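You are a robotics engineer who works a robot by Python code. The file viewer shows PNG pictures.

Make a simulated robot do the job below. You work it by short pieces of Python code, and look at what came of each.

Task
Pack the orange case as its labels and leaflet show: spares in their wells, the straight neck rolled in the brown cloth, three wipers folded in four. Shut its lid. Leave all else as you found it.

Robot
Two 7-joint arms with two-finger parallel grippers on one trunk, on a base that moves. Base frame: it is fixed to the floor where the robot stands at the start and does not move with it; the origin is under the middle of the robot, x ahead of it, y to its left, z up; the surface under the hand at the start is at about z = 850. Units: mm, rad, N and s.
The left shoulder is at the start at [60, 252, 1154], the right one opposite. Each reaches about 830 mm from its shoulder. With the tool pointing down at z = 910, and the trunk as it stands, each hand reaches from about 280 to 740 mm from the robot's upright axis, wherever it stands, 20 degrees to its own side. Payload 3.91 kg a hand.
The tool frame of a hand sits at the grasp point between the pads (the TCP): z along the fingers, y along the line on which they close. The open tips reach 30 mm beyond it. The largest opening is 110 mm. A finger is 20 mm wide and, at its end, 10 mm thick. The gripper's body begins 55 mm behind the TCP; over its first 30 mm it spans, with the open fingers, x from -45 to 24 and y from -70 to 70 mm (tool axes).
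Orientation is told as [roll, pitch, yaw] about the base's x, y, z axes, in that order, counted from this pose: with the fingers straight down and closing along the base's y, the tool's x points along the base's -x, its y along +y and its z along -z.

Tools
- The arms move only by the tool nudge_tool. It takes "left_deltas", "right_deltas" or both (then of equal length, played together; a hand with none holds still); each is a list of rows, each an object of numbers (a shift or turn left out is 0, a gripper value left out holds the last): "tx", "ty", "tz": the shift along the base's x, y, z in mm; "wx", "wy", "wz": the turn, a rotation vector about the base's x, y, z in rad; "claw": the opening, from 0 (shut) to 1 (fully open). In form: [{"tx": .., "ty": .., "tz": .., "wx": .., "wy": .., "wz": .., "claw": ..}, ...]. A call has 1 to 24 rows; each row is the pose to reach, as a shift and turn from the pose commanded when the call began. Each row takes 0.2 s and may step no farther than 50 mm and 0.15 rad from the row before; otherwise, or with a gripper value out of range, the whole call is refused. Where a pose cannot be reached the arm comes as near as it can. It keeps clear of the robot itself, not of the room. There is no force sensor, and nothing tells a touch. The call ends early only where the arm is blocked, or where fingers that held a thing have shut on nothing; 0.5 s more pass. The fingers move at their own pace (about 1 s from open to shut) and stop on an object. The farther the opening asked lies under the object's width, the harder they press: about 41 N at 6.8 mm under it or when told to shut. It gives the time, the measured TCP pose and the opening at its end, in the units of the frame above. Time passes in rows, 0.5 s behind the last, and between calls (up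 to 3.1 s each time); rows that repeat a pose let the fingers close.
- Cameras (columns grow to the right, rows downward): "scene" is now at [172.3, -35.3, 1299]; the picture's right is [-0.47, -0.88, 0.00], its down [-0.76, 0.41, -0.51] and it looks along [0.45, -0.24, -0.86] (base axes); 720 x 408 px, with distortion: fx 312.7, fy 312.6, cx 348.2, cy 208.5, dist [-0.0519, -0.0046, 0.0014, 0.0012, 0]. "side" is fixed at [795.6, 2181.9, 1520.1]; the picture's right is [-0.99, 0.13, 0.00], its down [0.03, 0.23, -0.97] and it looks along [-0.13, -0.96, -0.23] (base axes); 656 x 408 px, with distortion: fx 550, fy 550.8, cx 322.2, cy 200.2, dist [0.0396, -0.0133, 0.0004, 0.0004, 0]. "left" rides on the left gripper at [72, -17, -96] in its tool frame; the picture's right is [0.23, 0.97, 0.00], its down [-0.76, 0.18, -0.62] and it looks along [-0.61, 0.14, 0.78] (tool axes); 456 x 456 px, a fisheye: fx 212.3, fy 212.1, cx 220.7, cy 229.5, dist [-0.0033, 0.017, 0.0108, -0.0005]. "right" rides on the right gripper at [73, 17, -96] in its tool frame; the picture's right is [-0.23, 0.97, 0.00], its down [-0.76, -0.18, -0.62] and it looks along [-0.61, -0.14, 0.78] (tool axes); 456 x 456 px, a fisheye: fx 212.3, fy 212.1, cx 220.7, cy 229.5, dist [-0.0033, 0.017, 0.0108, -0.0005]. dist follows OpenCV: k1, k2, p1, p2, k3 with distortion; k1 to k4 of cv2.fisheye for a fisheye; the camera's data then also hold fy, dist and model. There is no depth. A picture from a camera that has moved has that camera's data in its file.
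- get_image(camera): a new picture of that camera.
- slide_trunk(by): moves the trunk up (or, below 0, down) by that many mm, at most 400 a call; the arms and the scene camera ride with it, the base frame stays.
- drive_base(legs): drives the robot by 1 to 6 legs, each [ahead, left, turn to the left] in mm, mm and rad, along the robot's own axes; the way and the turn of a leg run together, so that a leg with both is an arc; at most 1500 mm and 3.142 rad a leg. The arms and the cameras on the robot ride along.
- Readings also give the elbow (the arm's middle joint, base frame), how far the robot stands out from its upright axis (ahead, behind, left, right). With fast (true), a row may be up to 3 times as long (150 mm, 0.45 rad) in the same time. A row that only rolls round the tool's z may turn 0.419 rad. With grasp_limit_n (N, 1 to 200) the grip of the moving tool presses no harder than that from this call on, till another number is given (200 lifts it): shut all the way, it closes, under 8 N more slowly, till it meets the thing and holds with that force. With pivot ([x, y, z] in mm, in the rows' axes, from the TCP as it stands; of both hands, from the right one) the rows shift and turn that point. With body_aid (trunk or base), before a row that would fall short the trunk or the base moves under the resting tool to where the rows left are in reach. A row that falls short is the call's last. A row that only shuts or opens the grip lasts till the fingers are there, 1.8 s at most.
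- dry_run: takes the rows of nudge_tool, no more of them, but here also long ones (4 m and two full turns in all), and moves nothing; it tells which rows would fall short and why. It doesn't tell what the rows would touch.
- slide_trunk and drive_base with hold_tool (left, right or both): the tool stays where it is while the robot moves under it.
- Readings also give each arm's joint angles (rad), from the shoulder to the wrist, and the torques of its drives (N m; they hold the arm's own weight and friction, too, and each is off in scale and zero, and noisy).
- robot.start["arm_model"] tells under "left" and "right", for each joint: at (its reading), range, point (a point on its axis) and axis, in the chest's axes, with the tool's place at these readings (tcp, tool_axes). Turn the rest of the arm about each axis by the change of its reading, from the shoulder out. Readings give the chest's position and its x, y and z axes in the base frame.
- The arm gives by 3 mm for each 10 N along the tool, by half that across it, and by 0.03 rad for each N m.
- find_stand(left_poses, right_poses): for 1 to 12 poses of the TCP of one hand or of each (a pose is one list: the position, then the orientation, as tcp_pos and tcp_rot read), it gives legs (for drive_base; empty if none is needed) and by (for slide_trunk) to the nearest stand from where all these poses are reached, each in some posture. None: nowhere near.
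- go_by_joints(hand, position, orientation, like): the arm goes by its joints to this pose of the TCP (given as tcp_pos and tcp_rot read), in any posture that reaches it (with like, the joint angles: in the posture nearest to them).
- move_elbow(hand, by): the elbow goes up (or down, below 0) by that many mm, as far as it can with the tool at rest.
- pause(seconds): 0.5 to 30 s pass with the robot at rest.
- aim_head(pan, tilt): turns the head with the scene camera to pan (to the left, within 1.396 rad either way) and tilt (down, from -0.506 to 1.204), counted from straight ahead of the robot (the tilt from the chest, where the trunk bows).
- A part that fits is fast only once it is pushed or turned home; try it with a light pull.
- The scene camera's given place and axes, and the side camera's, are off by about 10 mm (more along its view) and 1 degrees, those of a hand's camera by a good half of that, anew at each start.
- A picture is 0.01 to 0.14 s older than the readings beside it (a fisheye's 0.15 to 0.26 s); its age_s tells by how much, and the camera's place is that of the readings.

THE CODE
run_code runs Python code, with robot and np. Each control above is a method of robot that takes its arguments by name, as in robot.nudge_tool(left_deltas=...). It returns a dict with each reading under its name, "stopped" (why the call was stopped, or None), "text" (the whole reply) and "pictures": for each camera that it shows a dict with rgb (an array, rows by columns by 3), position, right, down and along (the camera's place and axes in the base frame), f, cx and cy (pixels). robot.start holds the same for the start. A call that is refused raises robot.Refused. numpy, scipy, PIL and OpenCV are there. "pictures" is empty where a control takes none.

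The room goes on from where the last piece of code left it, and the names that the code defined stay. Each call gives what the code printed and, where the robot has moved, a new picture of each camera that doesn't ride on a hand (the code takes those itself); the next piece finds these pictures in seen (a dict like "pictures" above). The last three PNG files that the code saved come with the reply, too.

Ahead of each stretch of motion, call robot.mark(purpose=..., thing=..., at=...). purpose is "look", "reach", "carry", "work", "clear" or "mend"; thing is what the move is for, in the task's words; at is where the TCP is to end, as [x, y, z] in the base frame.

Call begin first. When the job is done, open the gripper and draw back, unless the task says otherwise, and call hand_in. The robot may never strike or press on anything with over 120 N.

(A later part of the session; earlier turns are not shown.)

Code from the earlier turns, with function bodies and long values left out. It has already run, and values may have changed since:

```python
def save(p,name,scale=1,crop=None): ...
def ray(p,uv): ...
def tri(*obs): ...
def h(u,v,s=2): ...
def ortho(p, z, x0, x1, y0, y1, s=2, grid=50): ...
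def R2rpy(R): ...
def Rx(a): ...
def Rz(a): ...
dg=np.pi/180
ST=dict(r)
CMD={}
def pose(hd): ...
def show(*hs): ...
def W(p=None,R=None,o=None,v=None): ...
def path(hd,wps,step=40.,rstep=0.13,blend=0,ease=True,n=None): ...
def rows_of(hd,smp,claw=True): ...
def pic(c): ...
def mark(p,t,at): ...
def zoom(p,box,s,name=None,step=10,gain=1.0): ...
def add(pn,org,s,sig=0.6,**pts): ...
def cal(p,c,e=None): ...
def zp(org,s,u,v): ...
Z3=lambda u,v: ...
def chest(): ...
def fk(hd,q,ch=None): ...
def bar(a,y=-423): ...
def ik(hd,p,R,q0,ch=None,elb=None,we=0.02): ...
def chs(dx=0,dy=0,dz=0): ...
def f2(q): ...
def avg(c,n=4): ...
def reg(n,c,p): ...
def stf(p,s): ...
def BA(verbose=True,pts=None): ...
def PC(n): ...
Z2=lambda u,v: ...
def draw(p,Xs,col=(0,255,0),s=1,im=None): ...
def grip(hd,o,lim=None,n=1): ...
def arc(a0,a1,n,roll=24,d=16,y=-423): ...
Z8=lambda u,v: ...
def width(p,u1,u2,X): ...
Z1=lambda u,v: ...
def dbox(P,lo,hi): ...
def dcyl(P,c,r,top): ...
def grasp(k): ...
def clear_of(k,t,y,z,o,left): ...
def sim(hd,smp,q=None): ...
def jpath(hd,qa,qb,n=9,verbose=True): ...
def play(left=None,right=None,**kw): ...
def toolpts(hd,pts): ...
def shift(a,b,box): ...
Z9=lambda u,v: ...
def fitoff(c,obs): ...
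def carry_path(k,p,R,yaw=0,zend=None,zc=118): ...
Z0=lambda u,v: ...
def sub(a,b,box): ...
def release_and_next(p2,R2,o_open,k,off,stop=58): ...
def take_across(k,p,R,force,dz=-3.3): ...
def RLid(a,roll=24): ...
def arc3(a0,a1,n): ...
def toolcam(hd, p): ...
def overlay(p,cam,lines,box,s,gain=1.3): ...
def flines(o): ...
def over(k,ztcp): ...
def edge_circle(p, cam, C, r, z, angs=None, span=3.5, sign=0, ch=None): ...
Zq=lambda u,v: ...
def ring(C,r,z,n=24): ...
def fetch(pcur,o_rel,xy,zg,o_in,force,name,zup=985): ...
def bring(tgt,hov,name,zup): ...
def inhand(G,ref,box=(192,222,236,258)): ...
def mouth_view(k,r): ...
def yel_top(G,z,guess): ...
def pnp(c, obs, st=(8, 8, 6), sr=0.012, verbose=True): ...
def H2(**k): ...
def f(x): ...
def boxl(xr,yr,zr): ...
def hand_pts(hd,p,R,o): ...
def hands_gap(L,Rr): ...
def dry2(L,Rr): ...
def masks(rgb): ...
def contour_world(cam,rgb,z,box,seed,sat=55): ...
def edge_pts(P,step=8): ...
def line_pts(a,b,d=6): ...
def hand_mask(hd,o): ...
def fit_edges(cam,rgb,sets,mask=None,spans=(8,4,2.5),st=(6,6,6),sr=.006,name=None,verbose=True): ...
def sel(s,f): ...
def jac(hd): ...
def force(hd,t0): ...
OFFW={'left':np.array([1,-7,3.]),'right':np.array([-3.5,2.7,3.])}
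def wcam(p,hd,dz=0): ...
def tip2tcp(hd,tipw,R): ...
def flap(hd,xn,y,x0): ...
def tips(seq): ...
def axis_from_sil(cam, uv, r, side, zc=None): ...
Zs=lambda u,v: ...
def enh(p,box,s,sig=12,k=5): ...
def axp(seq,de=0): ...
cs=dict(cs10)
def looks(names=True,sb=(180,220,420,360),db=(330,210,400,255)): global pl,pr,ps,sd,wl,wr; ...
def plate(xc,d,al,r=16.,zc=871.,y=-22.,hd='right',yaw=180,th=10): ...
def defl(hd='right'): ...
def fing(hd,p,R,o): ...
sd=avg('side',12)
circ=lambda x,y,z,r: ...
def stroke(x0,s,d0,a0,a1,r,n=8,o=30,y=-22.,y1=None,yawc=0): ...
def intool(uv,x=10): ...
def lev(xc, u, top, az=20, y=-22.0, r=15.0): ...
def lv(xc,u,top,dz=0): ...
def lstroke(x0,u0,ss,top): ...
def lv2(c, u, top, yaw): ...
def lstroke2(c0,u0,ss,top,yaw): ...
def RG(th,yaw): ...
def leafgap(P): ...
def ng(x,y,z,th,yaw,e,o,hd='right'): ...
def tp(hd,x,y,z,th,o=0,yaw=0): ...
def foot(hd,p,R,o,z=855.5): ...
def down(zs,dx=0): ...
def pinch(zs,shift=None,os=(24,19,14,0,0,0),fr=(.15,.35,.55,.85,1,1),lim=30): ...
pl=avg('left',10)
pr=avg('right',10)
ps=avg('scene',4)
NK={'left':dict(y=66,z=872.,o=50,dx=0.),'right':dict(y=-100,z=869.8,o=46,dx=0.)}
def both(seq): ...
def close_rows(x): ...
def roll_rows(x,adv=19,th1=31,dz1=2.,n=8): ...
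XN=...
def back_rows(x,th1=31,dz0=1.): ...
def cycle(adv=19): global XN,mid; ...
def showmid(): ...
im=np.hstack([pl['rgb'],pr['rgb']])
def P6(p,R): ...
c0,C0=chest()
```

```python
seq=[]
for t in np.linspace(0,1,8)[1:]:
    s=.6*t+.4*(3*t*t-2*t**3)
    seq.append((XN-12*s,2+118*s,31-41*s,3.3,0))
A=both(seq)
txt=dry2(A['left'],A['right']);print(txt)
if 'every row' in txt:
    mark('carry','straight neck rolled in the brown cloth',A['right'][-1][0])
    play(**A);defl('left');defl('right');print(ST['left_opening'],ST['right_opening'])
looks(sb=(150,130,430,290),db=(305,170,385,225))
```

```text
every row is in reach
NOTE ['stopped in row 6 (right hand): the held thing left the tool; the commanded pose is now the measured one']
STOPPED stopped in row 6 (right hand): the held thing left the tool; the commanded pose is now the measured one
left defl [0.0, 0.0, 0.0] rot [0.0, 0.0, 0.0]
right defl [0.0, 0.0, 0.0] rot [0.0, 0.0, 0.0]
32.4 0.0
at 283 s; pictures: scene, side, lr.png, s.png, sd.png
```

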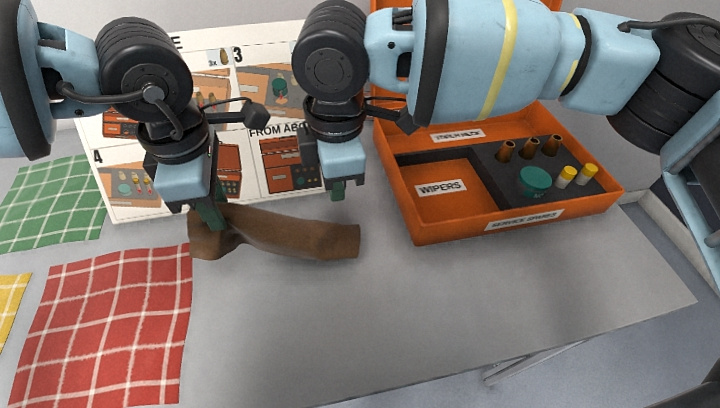

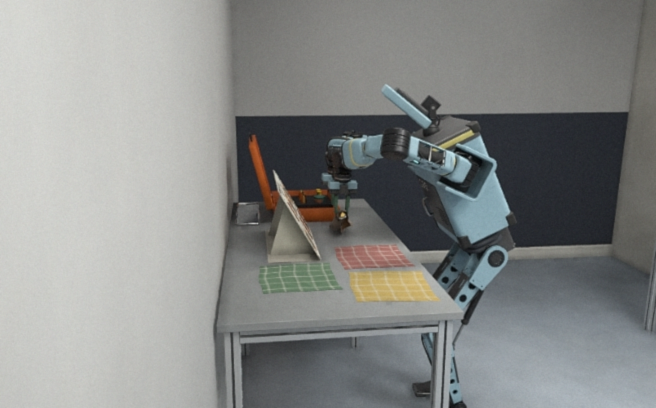

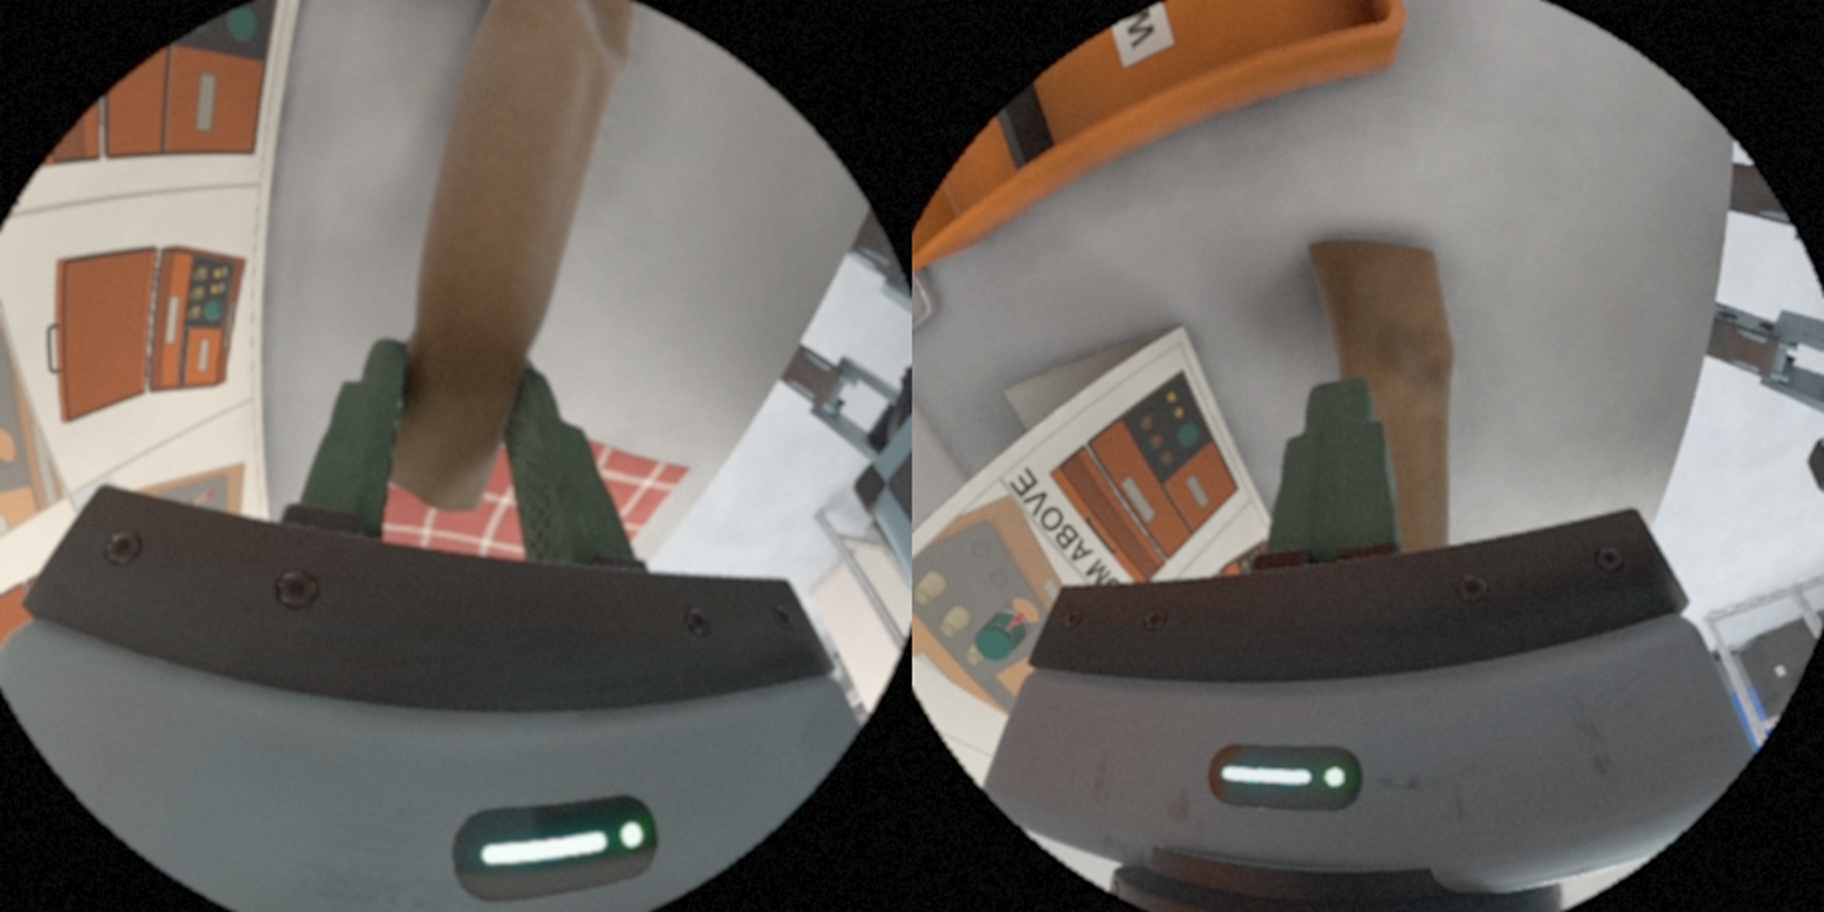

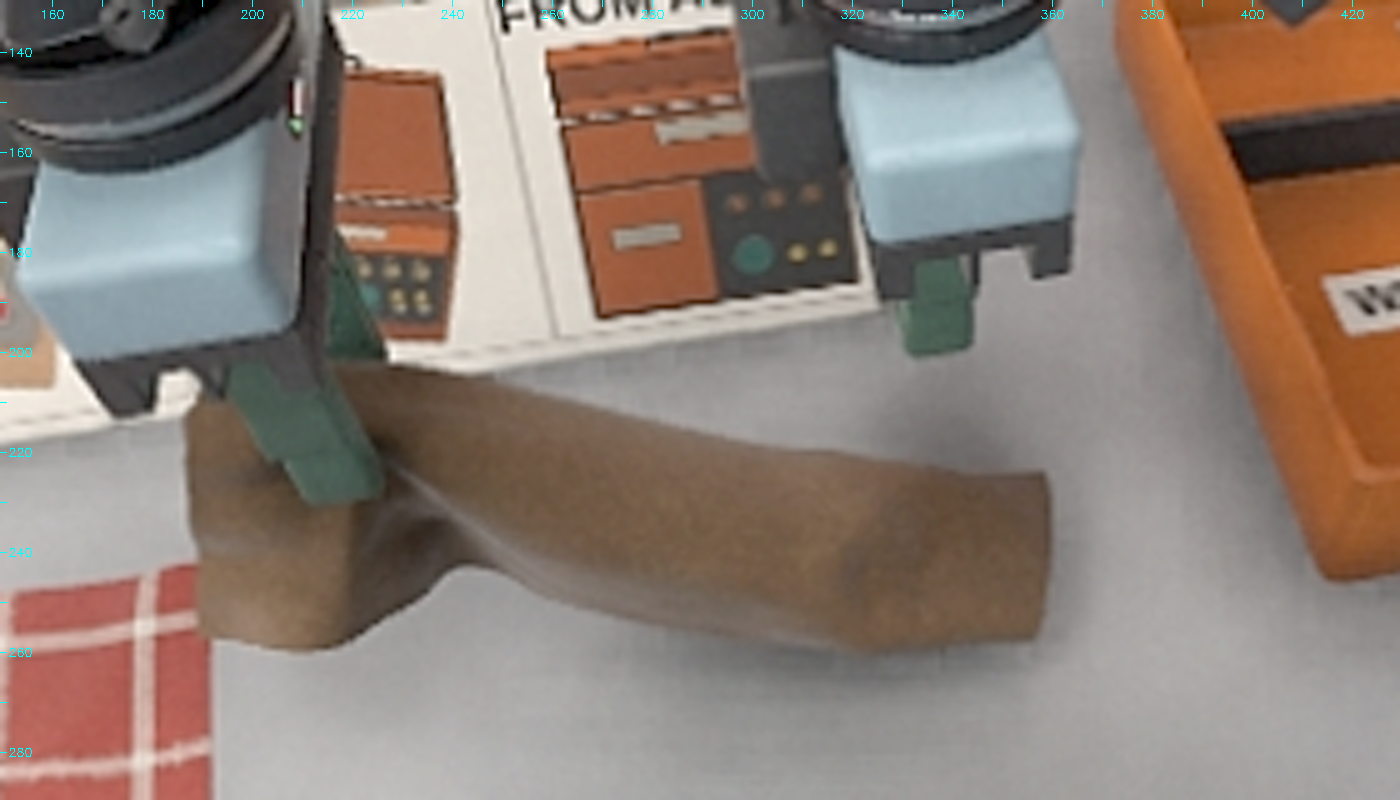

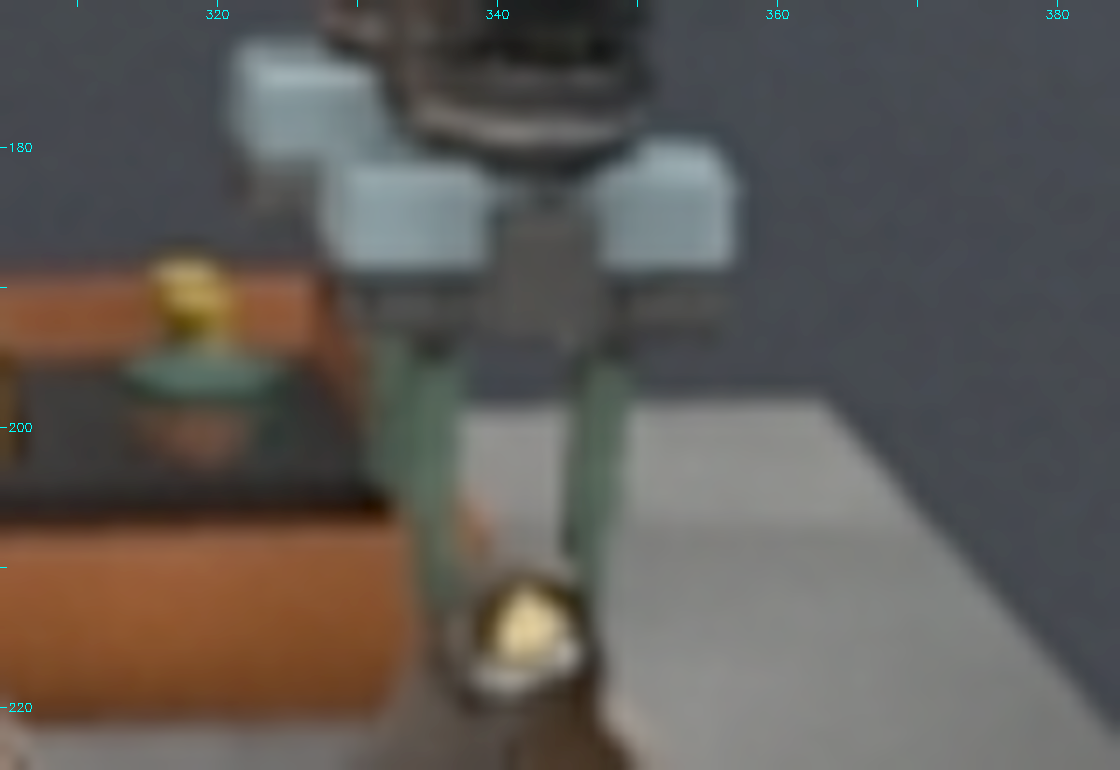

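```python
show()
sd=avg('side',10);zoom(sd,(320,200,365,245),20,'sd.png',gain=1.5)
pl=avg('left',6);pr=avg('right',6);wl=wcam(pl,'left');wr=wcam(pr,'right')
pL,RL=pose('left');tipL=pL+OFFW['left']+RL[:,2]*26.7;print('axis at left grip',tipL)
print('right end corners',tri((wr,h(1312-912,245)),(cs,(358.5,224))),tri((wr,h(1434-912,252)),(cs,(357,257))))
zoom(pl,(150,0,340,280),4,'l.png',gain=1.7)
```

```text
left pos [435.9, 73.0, 995.1] rot [-0.039, 0.004, 1.569] open 32.4 elb [291.8, 335.1, 1275.1] 
   q [2.452, 0.428, -2.046, 1.763, -1.248, 1.222, -0.375] tq [17.92, 2.9, 8.0, -2.85, 0.24, -0.5, -0.41] 
   cmd [435.9  73.  995.1]
right pos [441.7, -101.9, 994.8] rot [-0.043, 0.0, 1.573] open 0.0 elb [313.0, -386.0, 1194.1] 
   q [2.147, 0.403, -1.653, 1.682, 1.649, -1.517, -0.304] tq [16.29, 0.34, 8.93, -0.52, -0.13, 0.01, -0.04] 
   cmd [ 441.7 -101.9  994.8]
t 283.0 stopped stopped in row 6 (right hand): the held thing left the tool; the commanded pose is now the measured one base [-58.0, -29.6, -0.007] chest [-18.4, -28.5, 1161.8]
axis at left grip [437.9  65.9 971.4]
right end corners (array([ 454.6, -140. ,  863.1]), array([1.1, 1.1])) (array([ 391.8, -123.1,  859.9]), array([0.6, 0.6]))
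at 283 s; pictures: sd.png, l.png
```

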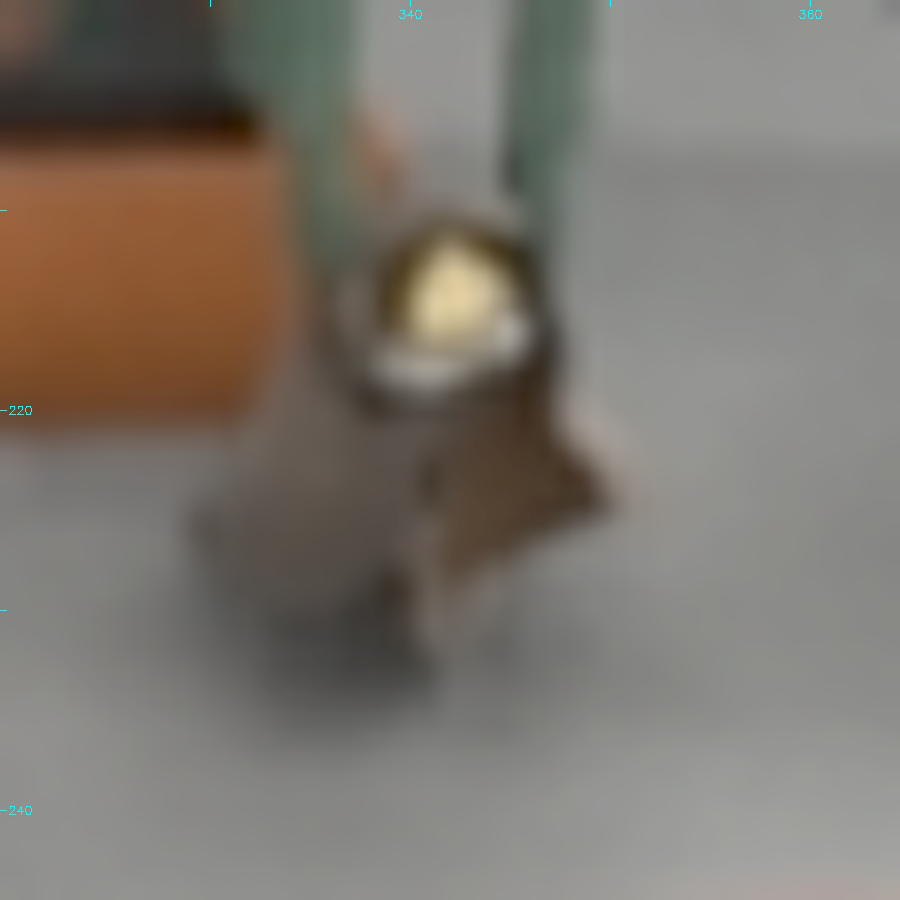

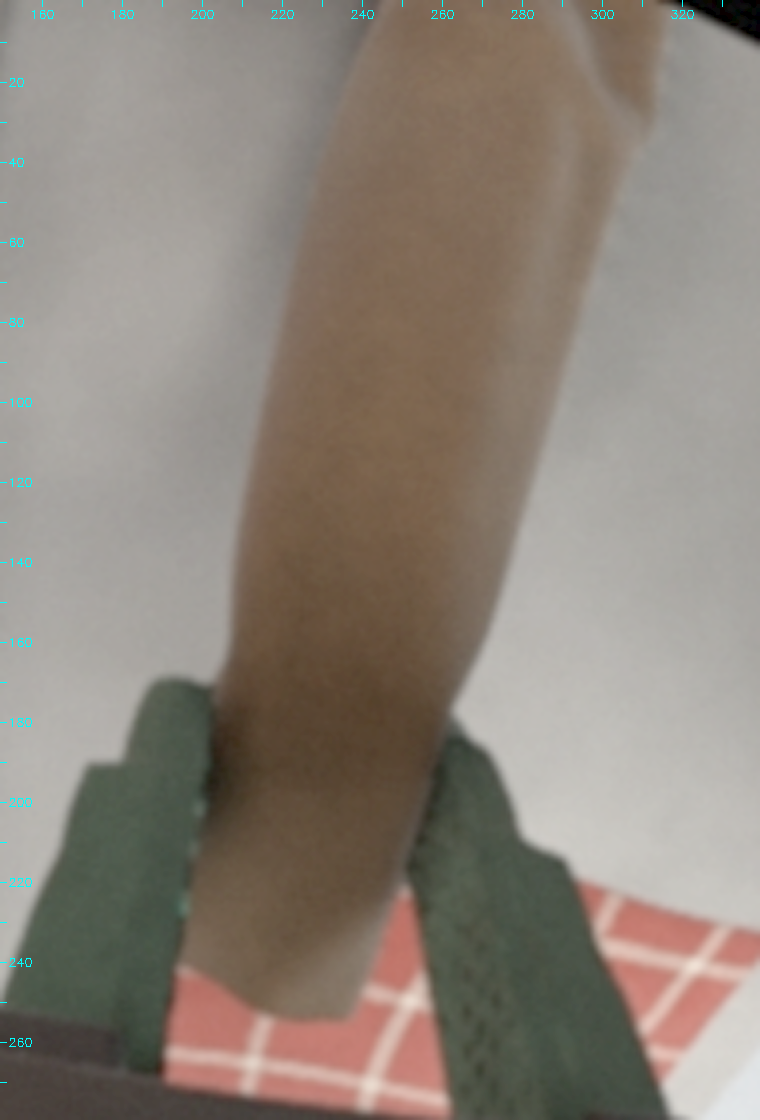

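```python
hexp=tipL.copy()
# direction of the neck from the left picture
for uv in [(246,100),(272,20)]:
    d=ray(wl,uv);o=wl['position'];n=np.array([0,-np.sin(32*dg),np.cos(32*dg)]);P=o+d*((hexp-o)@n)/(d@n);print(P.round(),np.degrees(np.arctan2(hexp[0]-P[0],hexp[1]-P[1])).round(1))
pL,RL=pose('left');B0=32.5
S=[]
for b,x in [(30,438),(26,439),(21,440),(16,439),(12,435),(8.5,430),(5.5,425),(3,421),(1,419),(0,419)]:
    f=1-b/B0
    P=np.array([x,66+195*(np.cos(b*dg)-np.cos(B0*dg))-9*f,971.4+(195*(np.sin(b*dg)-np.sin(B0*dg)))*(971.4-874)/(195*np.sin(B0*dg))])
    R=Rz(4*f*dg)@Rx(-(B0-b)*dg)@RL
    S.append((P-OFFW['left']-R[:,2]*26.7,R,0));print(P.round(),end=' ')
print(R[:,2].round(2),[int(hand_pts('left',p+OFFW['left'],R,32)[:,2].min()) for p,R,o in S])
txt=robot.dry_run(left_deltas=rows_of('left',S))['text'];print(txt,hands_gap([(p,R,32) for p,R,o in S],[tuple(CMD['right'])]))
```

```text
[438.  11. 937.] -0.5
[432. -62. 891.] 2.8
[438.  70. 965.] [439.  75. 953.] [440.  80. 939.] [439.  84. 924.] [435.  87. 912.] [430.  88. 901.] [425.  88. 891.] [421.  88. 883.] [419.  88. 877.] [419.  88. 874.] [ 0.1 -0.5 -0.8] [959, 948, 932, 916, 904, 892, 882, 874, 868, 864]
every row is in reach [32, 46, 64, 82, 95, 107, 116, 124, 129, 132]
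at 283 s; pictures: scene, side
```

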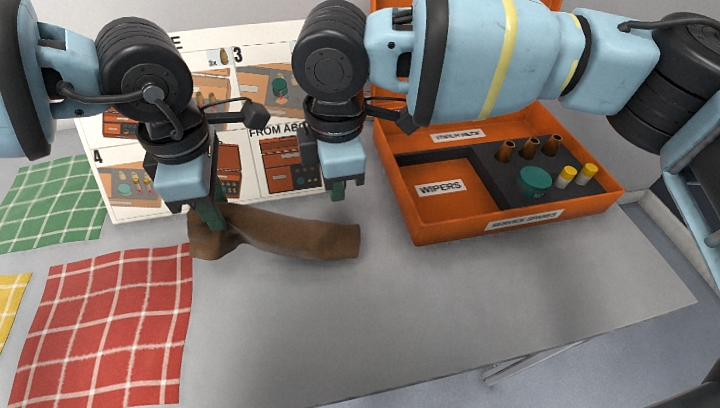

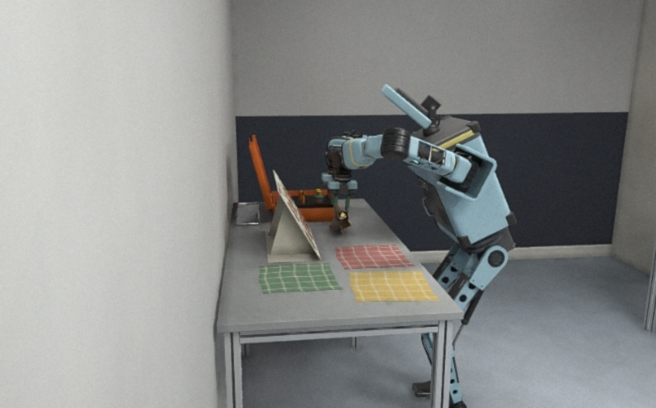

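```python
S=[]
for b,x in [(31,438),(28,439),(24,440),(20,440),(16,439),(12,435),(8.5,430),(5.5,425),(3,421),(1.2,419),(0,419)]:
    f=1-b/B0
    P=np.array([x,66+195*(np.cos(b*dg)-np.cos(B0*dg))-9*f,971.4+(195*(np.sin(b*dg)-np.sin(B0*dg)))*(971.4-875)/(195*np.sin(B0*dg))])
    R=Rx(-(B0-b)*dg)@RL
    S.append((P-OFFW['left']-R[:,2]*26.7,R,0))
mark('mend','straight neck rolled in the brown cloth',S[-1][0])
play(left=S);defl('left');print(ST['left_opening'])
looks(sb=(170,180,410,320),db=(315,200,395,255))
```

```text
left defl [-0.2, -0.1, 7.5] rot [-0.56, -0.66, -0.12]
32.4
at 286 s; pictures: scene, side, lr.png, s.png, sd.png
```

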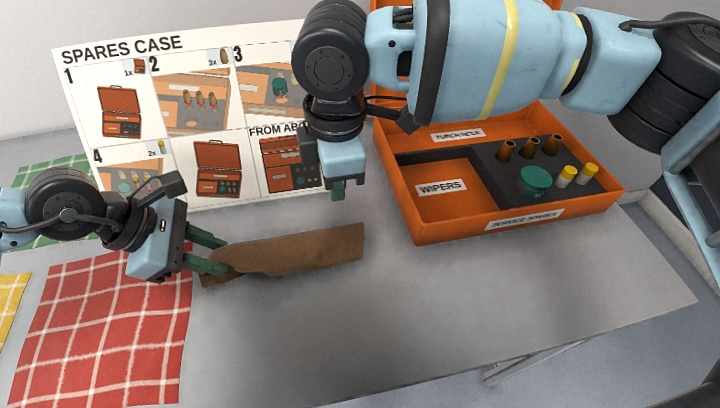

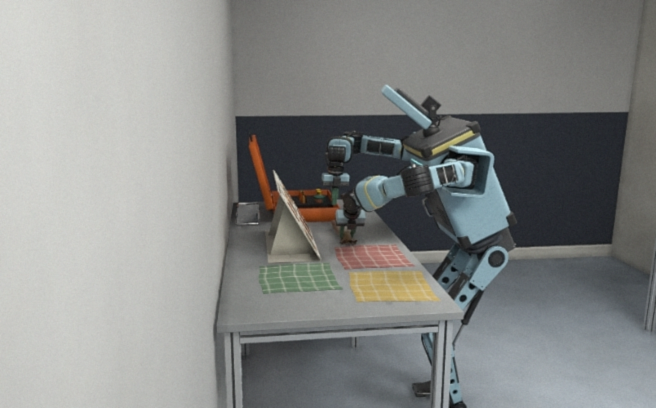

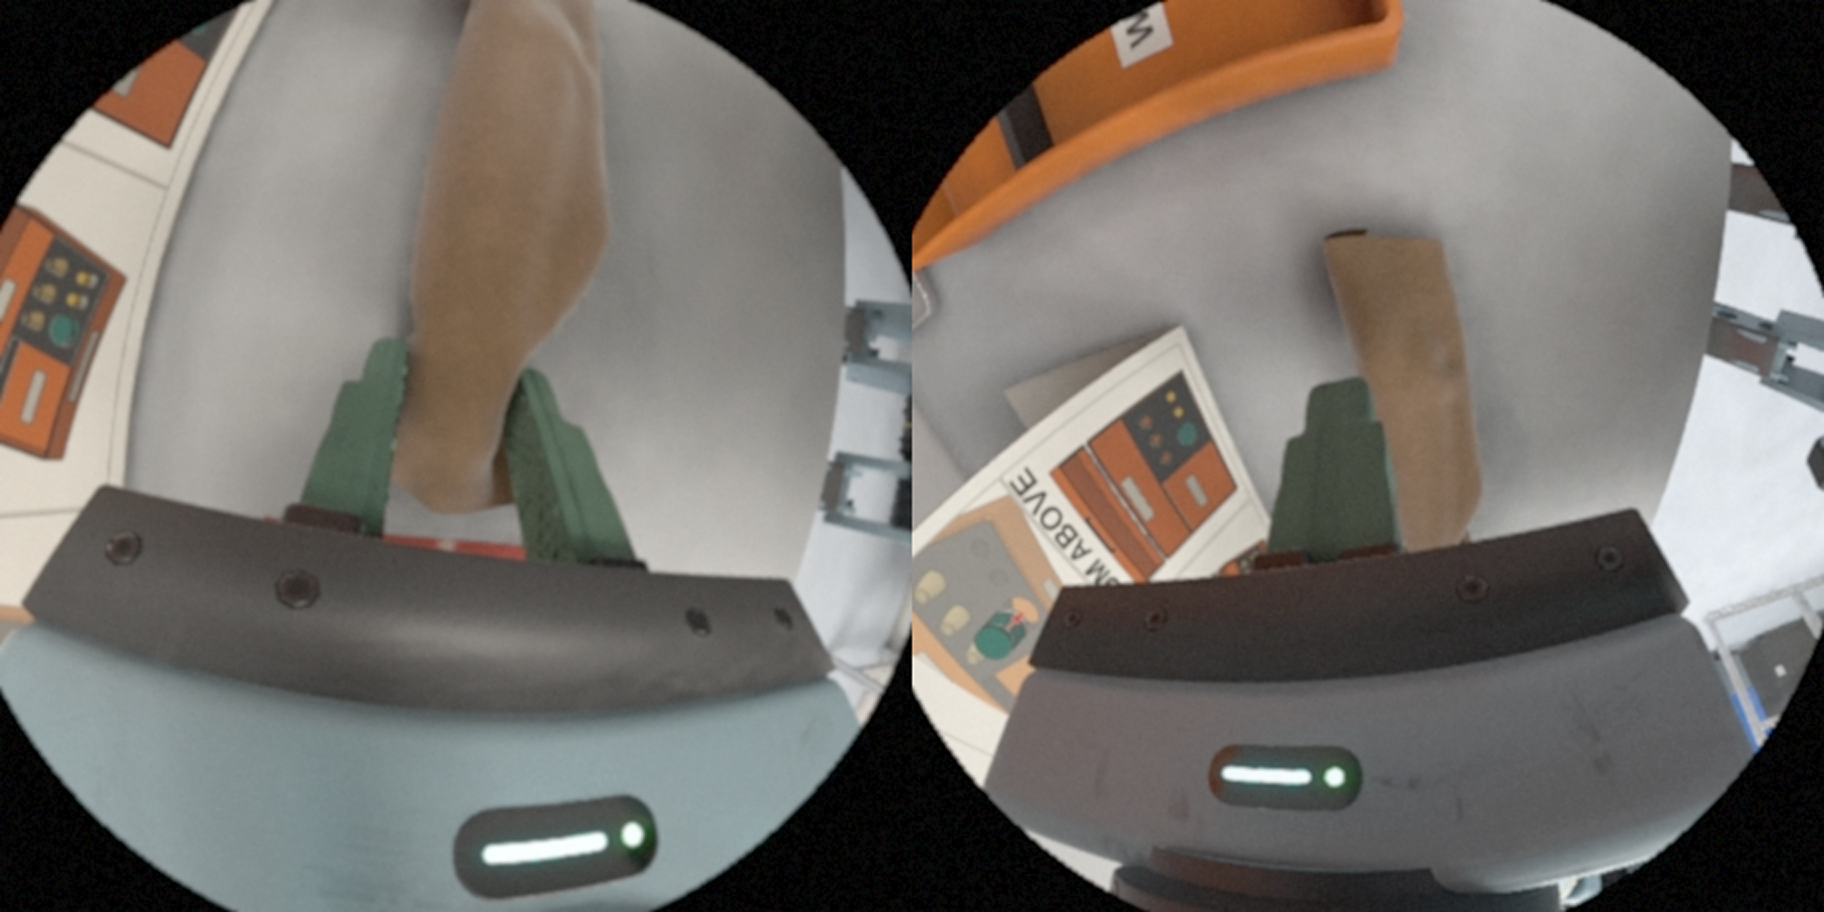

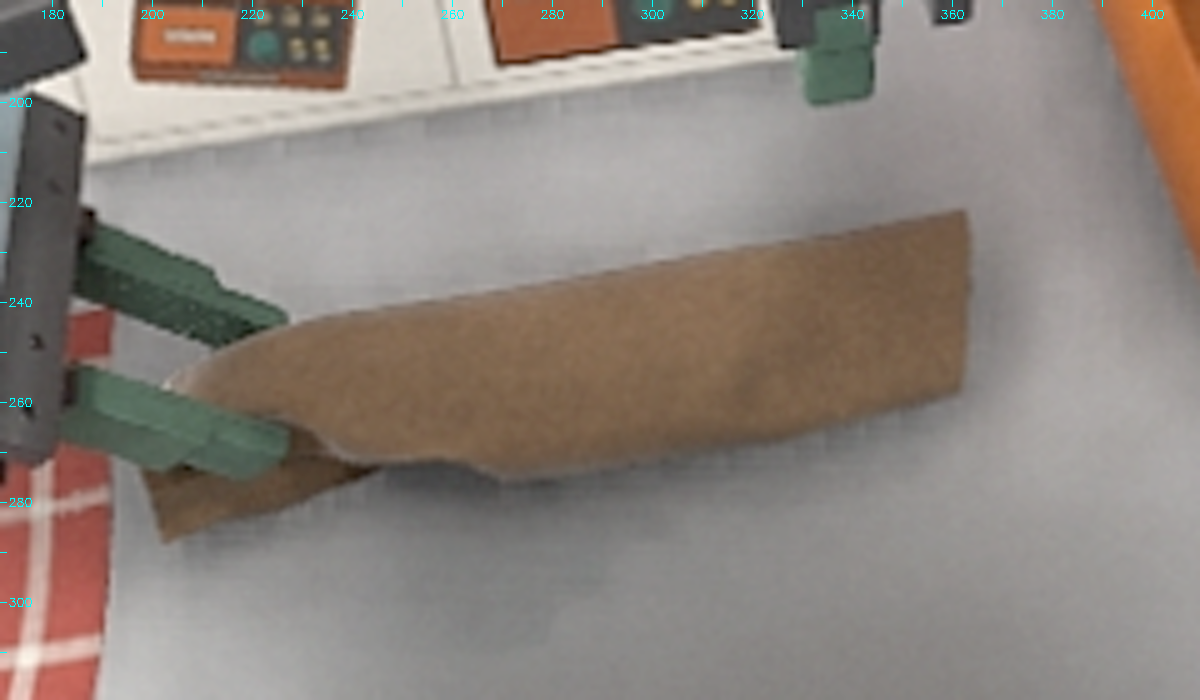

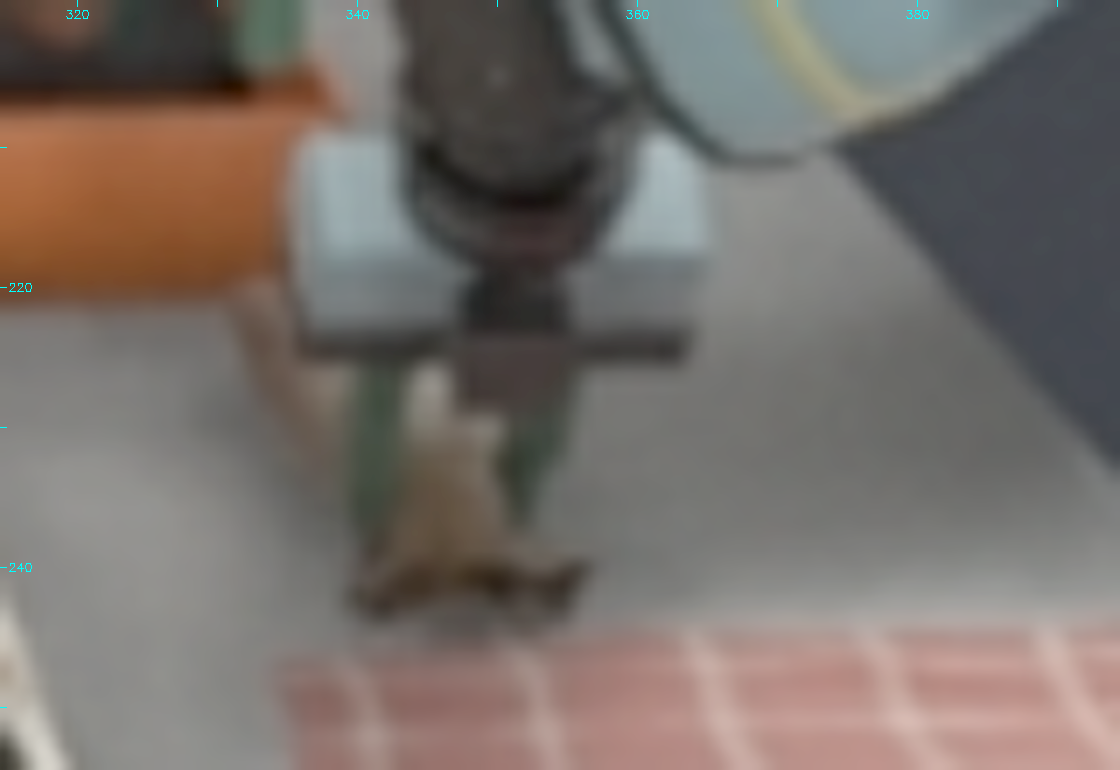

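```python
p,R,_=CMD['left']
S=[(p+[0,0,5],R,40),(p+[0,0,7],R,48),(p+[0,0,8]-R[:,2]*18,R,50)]
sv=list(CMD['left']);CMD['left']=list(S[-1])
pt,Rt,_=ng(415,84,872,-15,0,-48,54,'left')
S+=path('left',[W(pt,Rt,54,v=20)])
CMD['left']=sv
pt2,Rt2,_=ng(415,-84,872,-15,0,-48,54,'right')
Rp=[tuple(CMD['right'])]*2+path('right',[W(pt2,Rt2,52,v=20)],n=len(S)-2)
print(hands_gap(S,Rp),dry2(S,Rp))
mark('mend','straight neck rolled in the brown cloth',pt)
play(left=S,right=Rp,grasp_limit_n=200);show()
looks(sb=(170,180,410,320),db=(315,200,395,255))
```

```text
[132, 132, 141, 127, 101, 77, 54, 34, 25] every row is in reach
left pos [393.4, 91.0, 944.9] rot [-0.267, 0.0, 1.576] open 53.4 elb [284.0, 360.1, 1265.8] 
   q [2.45, 0.504, -2.143, 2.114, -1.7, 1.079, 0.038] tq [15.04, 3.4, 6.63, -1.9, 0.14, -0.49, -0.43] 
   cmd [393.8  91.  944.3]
right pos [398.4, -85.5, 946.5] rot [-0.264, 0.002, 1.569] open 52.3 elb [314.2, -388.1, 1180.9] 
   q [2.119, 0.408, -1.756, 1.979, 1.339, -1.403, 0.028] tq [14.49, 0.34, 9.16, -0.05, -0.18, 0.05, -0.14] 
   cmd [398.8 -85.5 946. ]
t 288.1 stopped None base [-58.0, -29.6, -0.007] chest [-18.4, -28.8, 1160.8]
at 288 s; pictures: scene, side, lr.png, s.png, sd.png
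```

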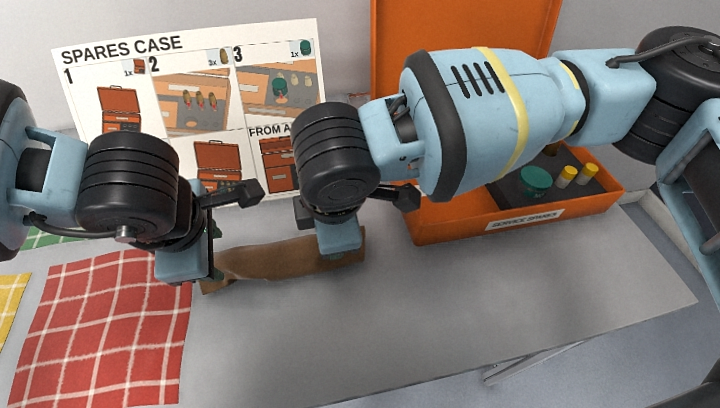

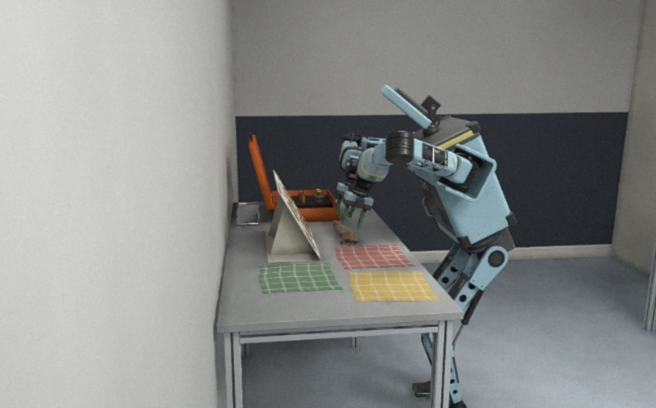

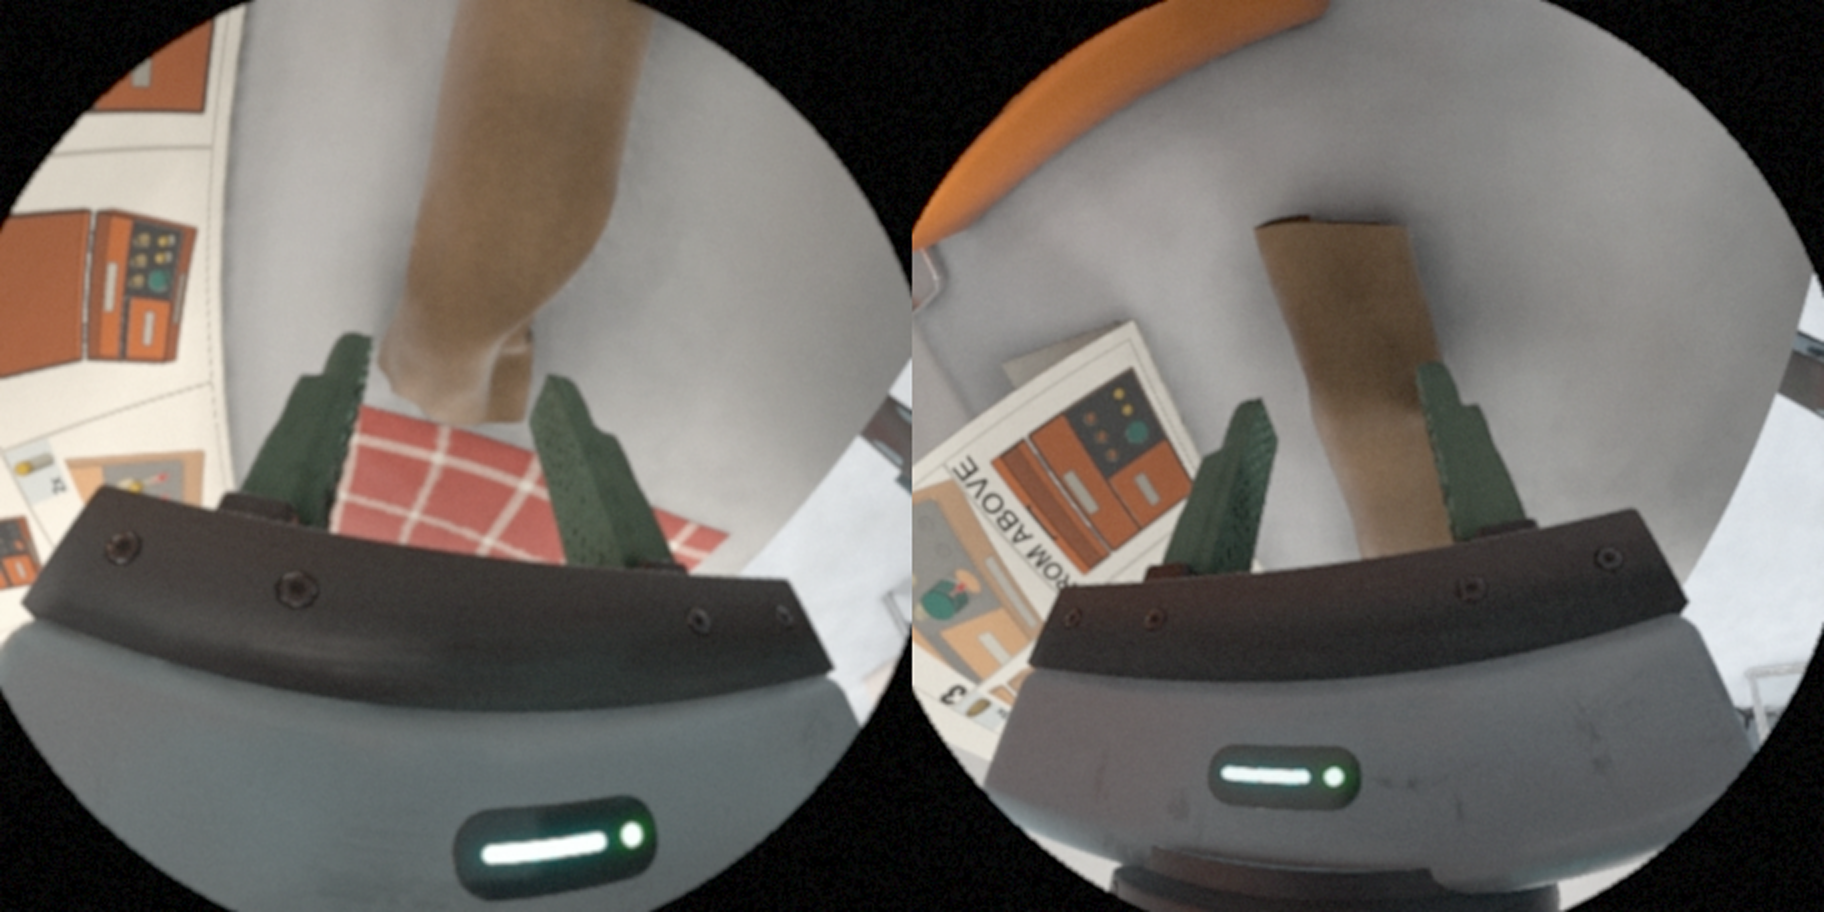

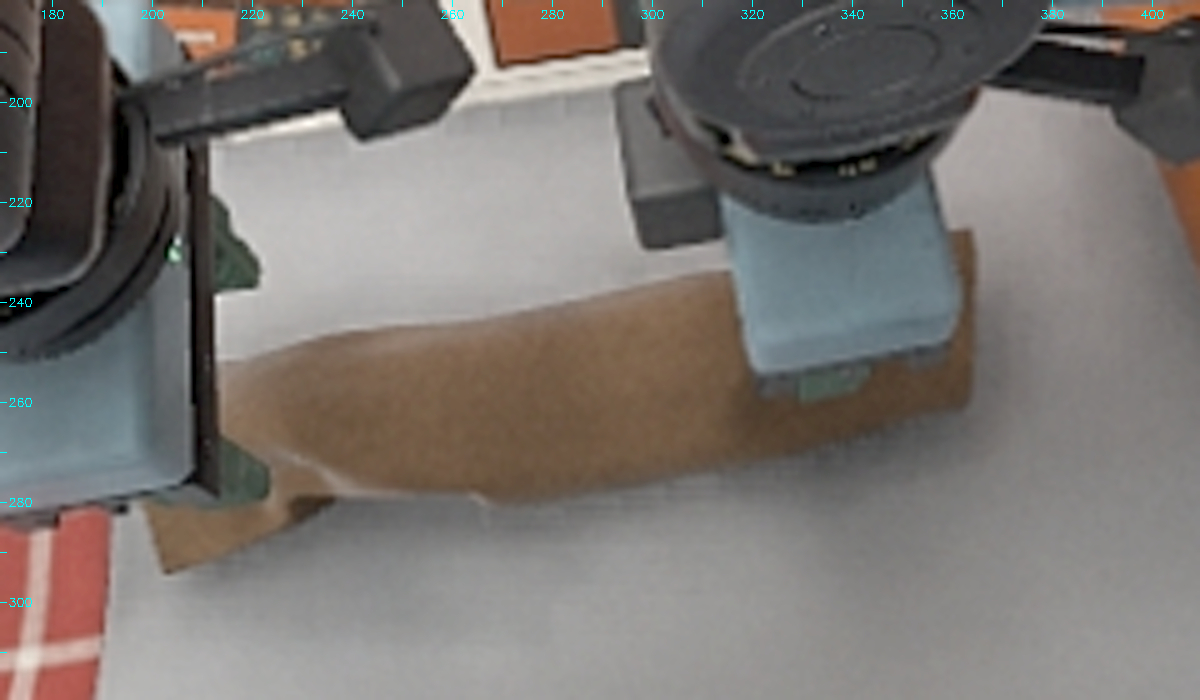

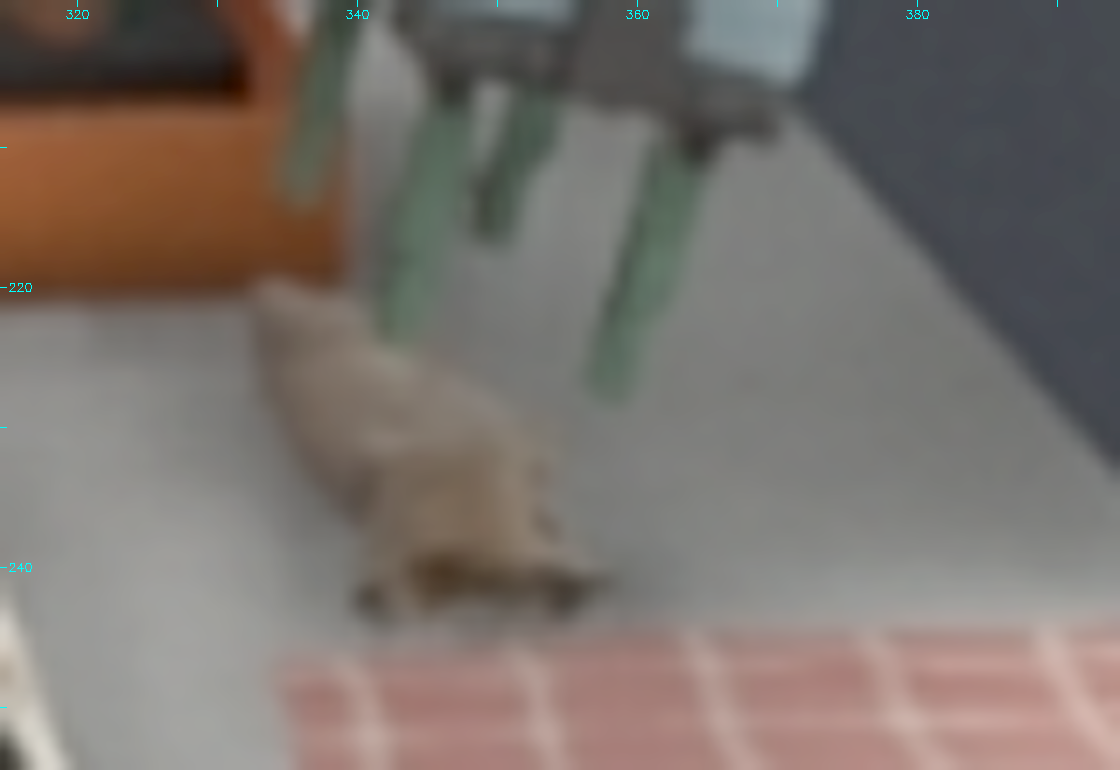

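```python
pl=avg('left',8);pr=avg('right',8)
o1=ortho(wcam(pl,'left'),875,350,470,-160,160,3.5);o2=ortho(wcam(pr,'right'),875,350,470,-160,160,3.5);o3=ortho(dict(cs,rgb=ps['rgb']),875,350,470,-160,160,3.5)
save((255*(np.vstack([o1,o2,o3])/255.)**(1/1.4)).astype(np.uint8),'o.png')
save(np.hstack([enh(pl,(170,0,340,230),4,k=4),enh(pr,(140,80,310,310),4,k=4)]),'e.png')
```

```text
at 288 s; pictures: o.png, e.png
```

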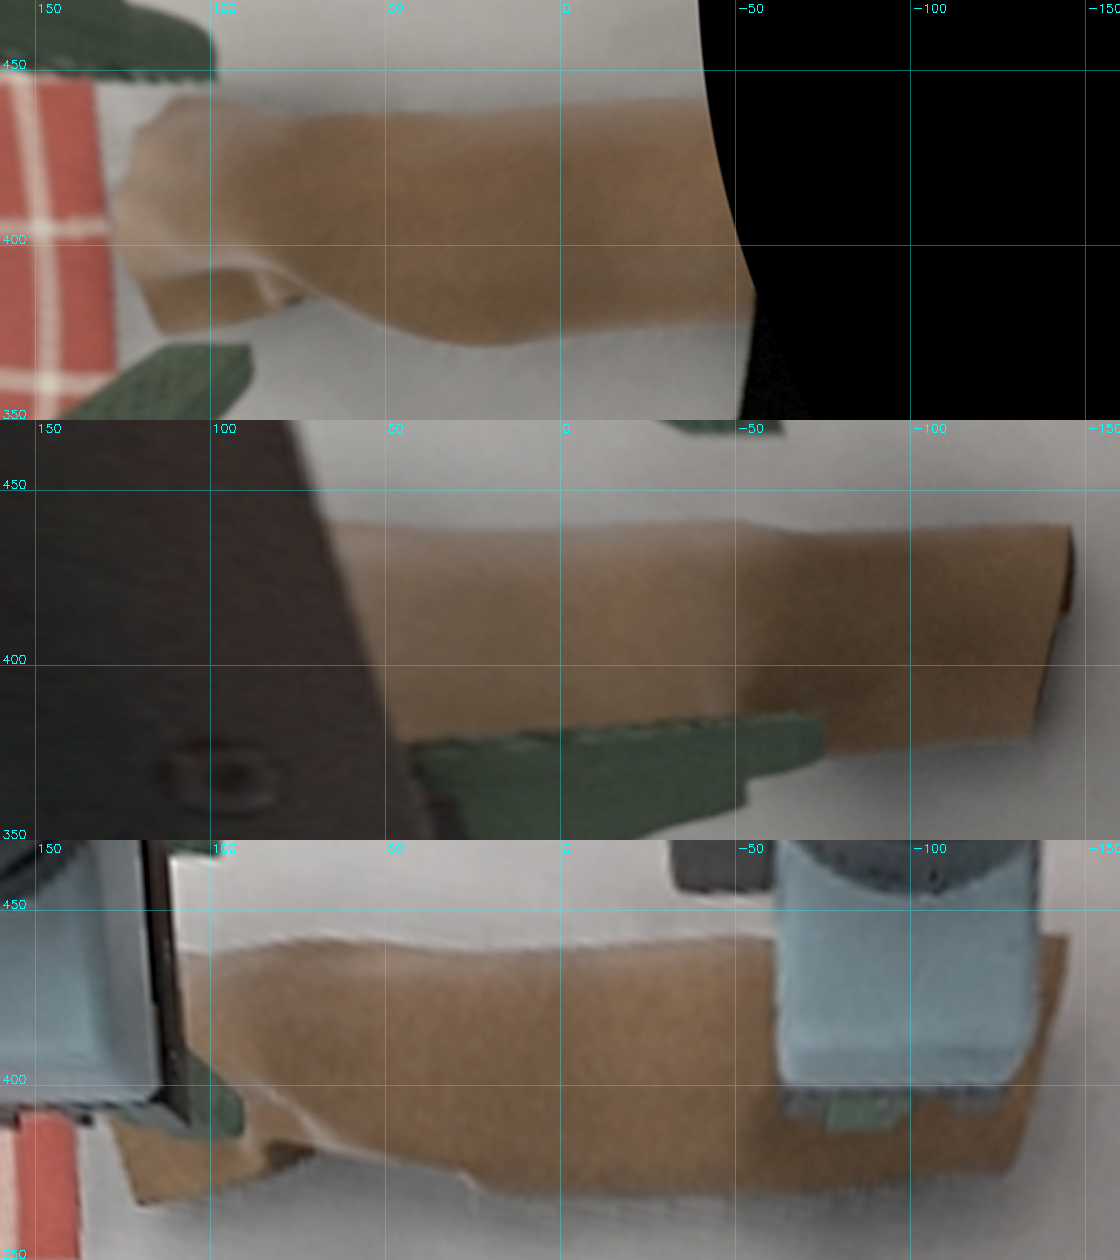

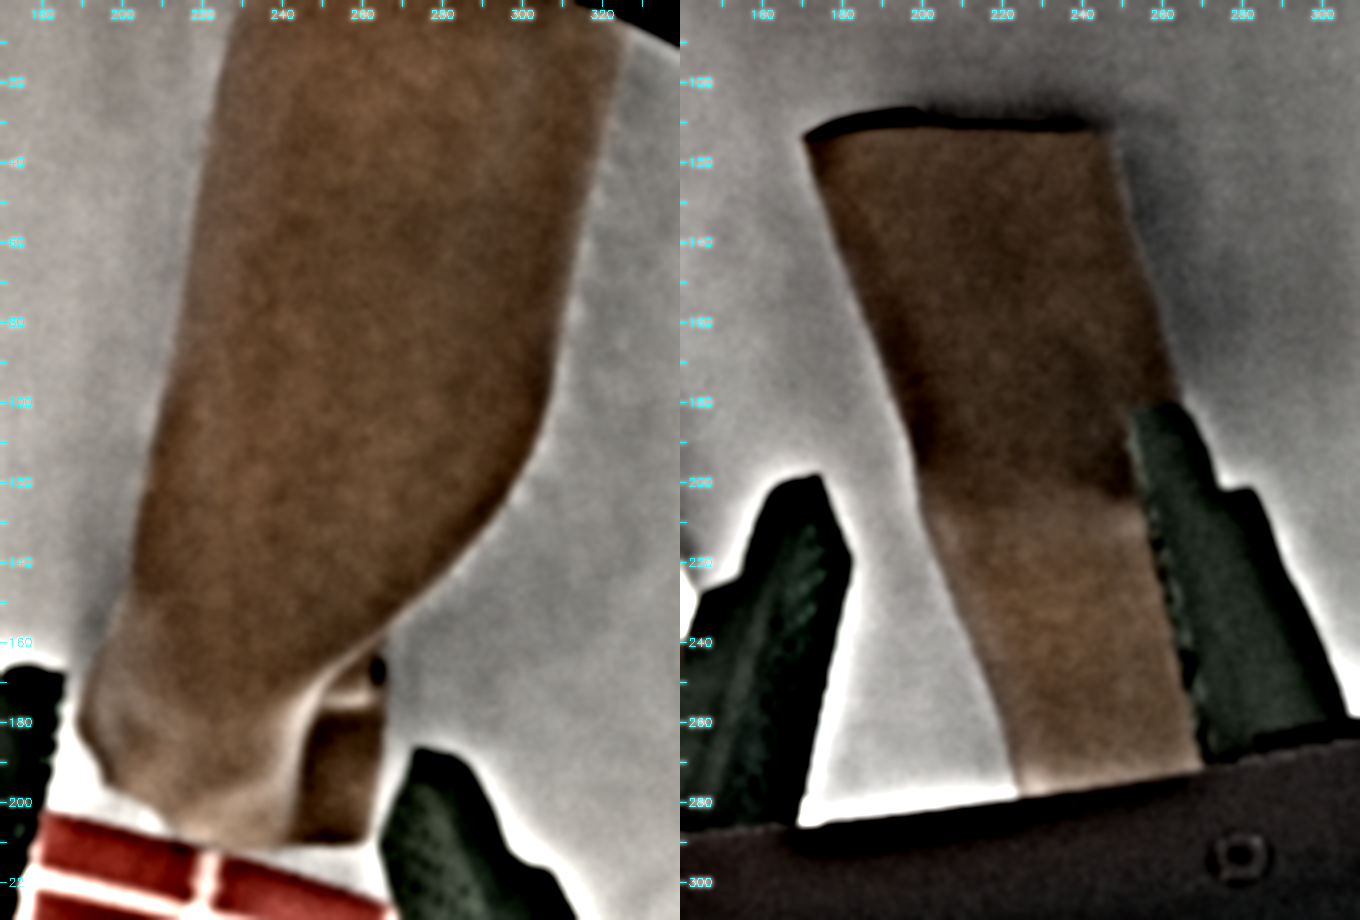

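```python
NK={'left':dict(y=82,z=871.5,o=56,dx=-1.),'right':dict(y=-83,z=868.8,o=56,dx=0.)}
XN=416.
A=both([(XN,0,-18,-32,None),(XN,0,-21,-18,None),(XN,0,-22,-8,None),(XN,0,-22,-2,None),(XN,0,-22,1,-12),(XN,0,-22,4,-21),(XN,0,-22,5.5,0),(XN,0,-22,5.5,0),(XN,0,-22,5.5,0)])
txt=dry2(A['left'],A['right']);print(txt,hands_gap(A['left'],A['right']))
mark('mend','straight neck rolled in the brown cloth',A['right'][-1][0])
play(**A,grasp_limit_n=35);defl('left');defl('right');print(ST['left_opening'],ST['right_opening'])
looks(sb=(170,180,410,320),db=(315,200,395,255))
```

```text
every row is in reach [24, 24, 24, 24, 24, 24, 24, 24, 24]
left defl [-0.0, -0.4, 2.4] rot [0.11, -0.29, 0.01]
right defl [-0.4, -0.3, 1.7] rot [-0.06, -0.23, 0.3]
33.1 26.5
at 292 s; pictures: scene, side, lr.png, s.png, sd.png
```

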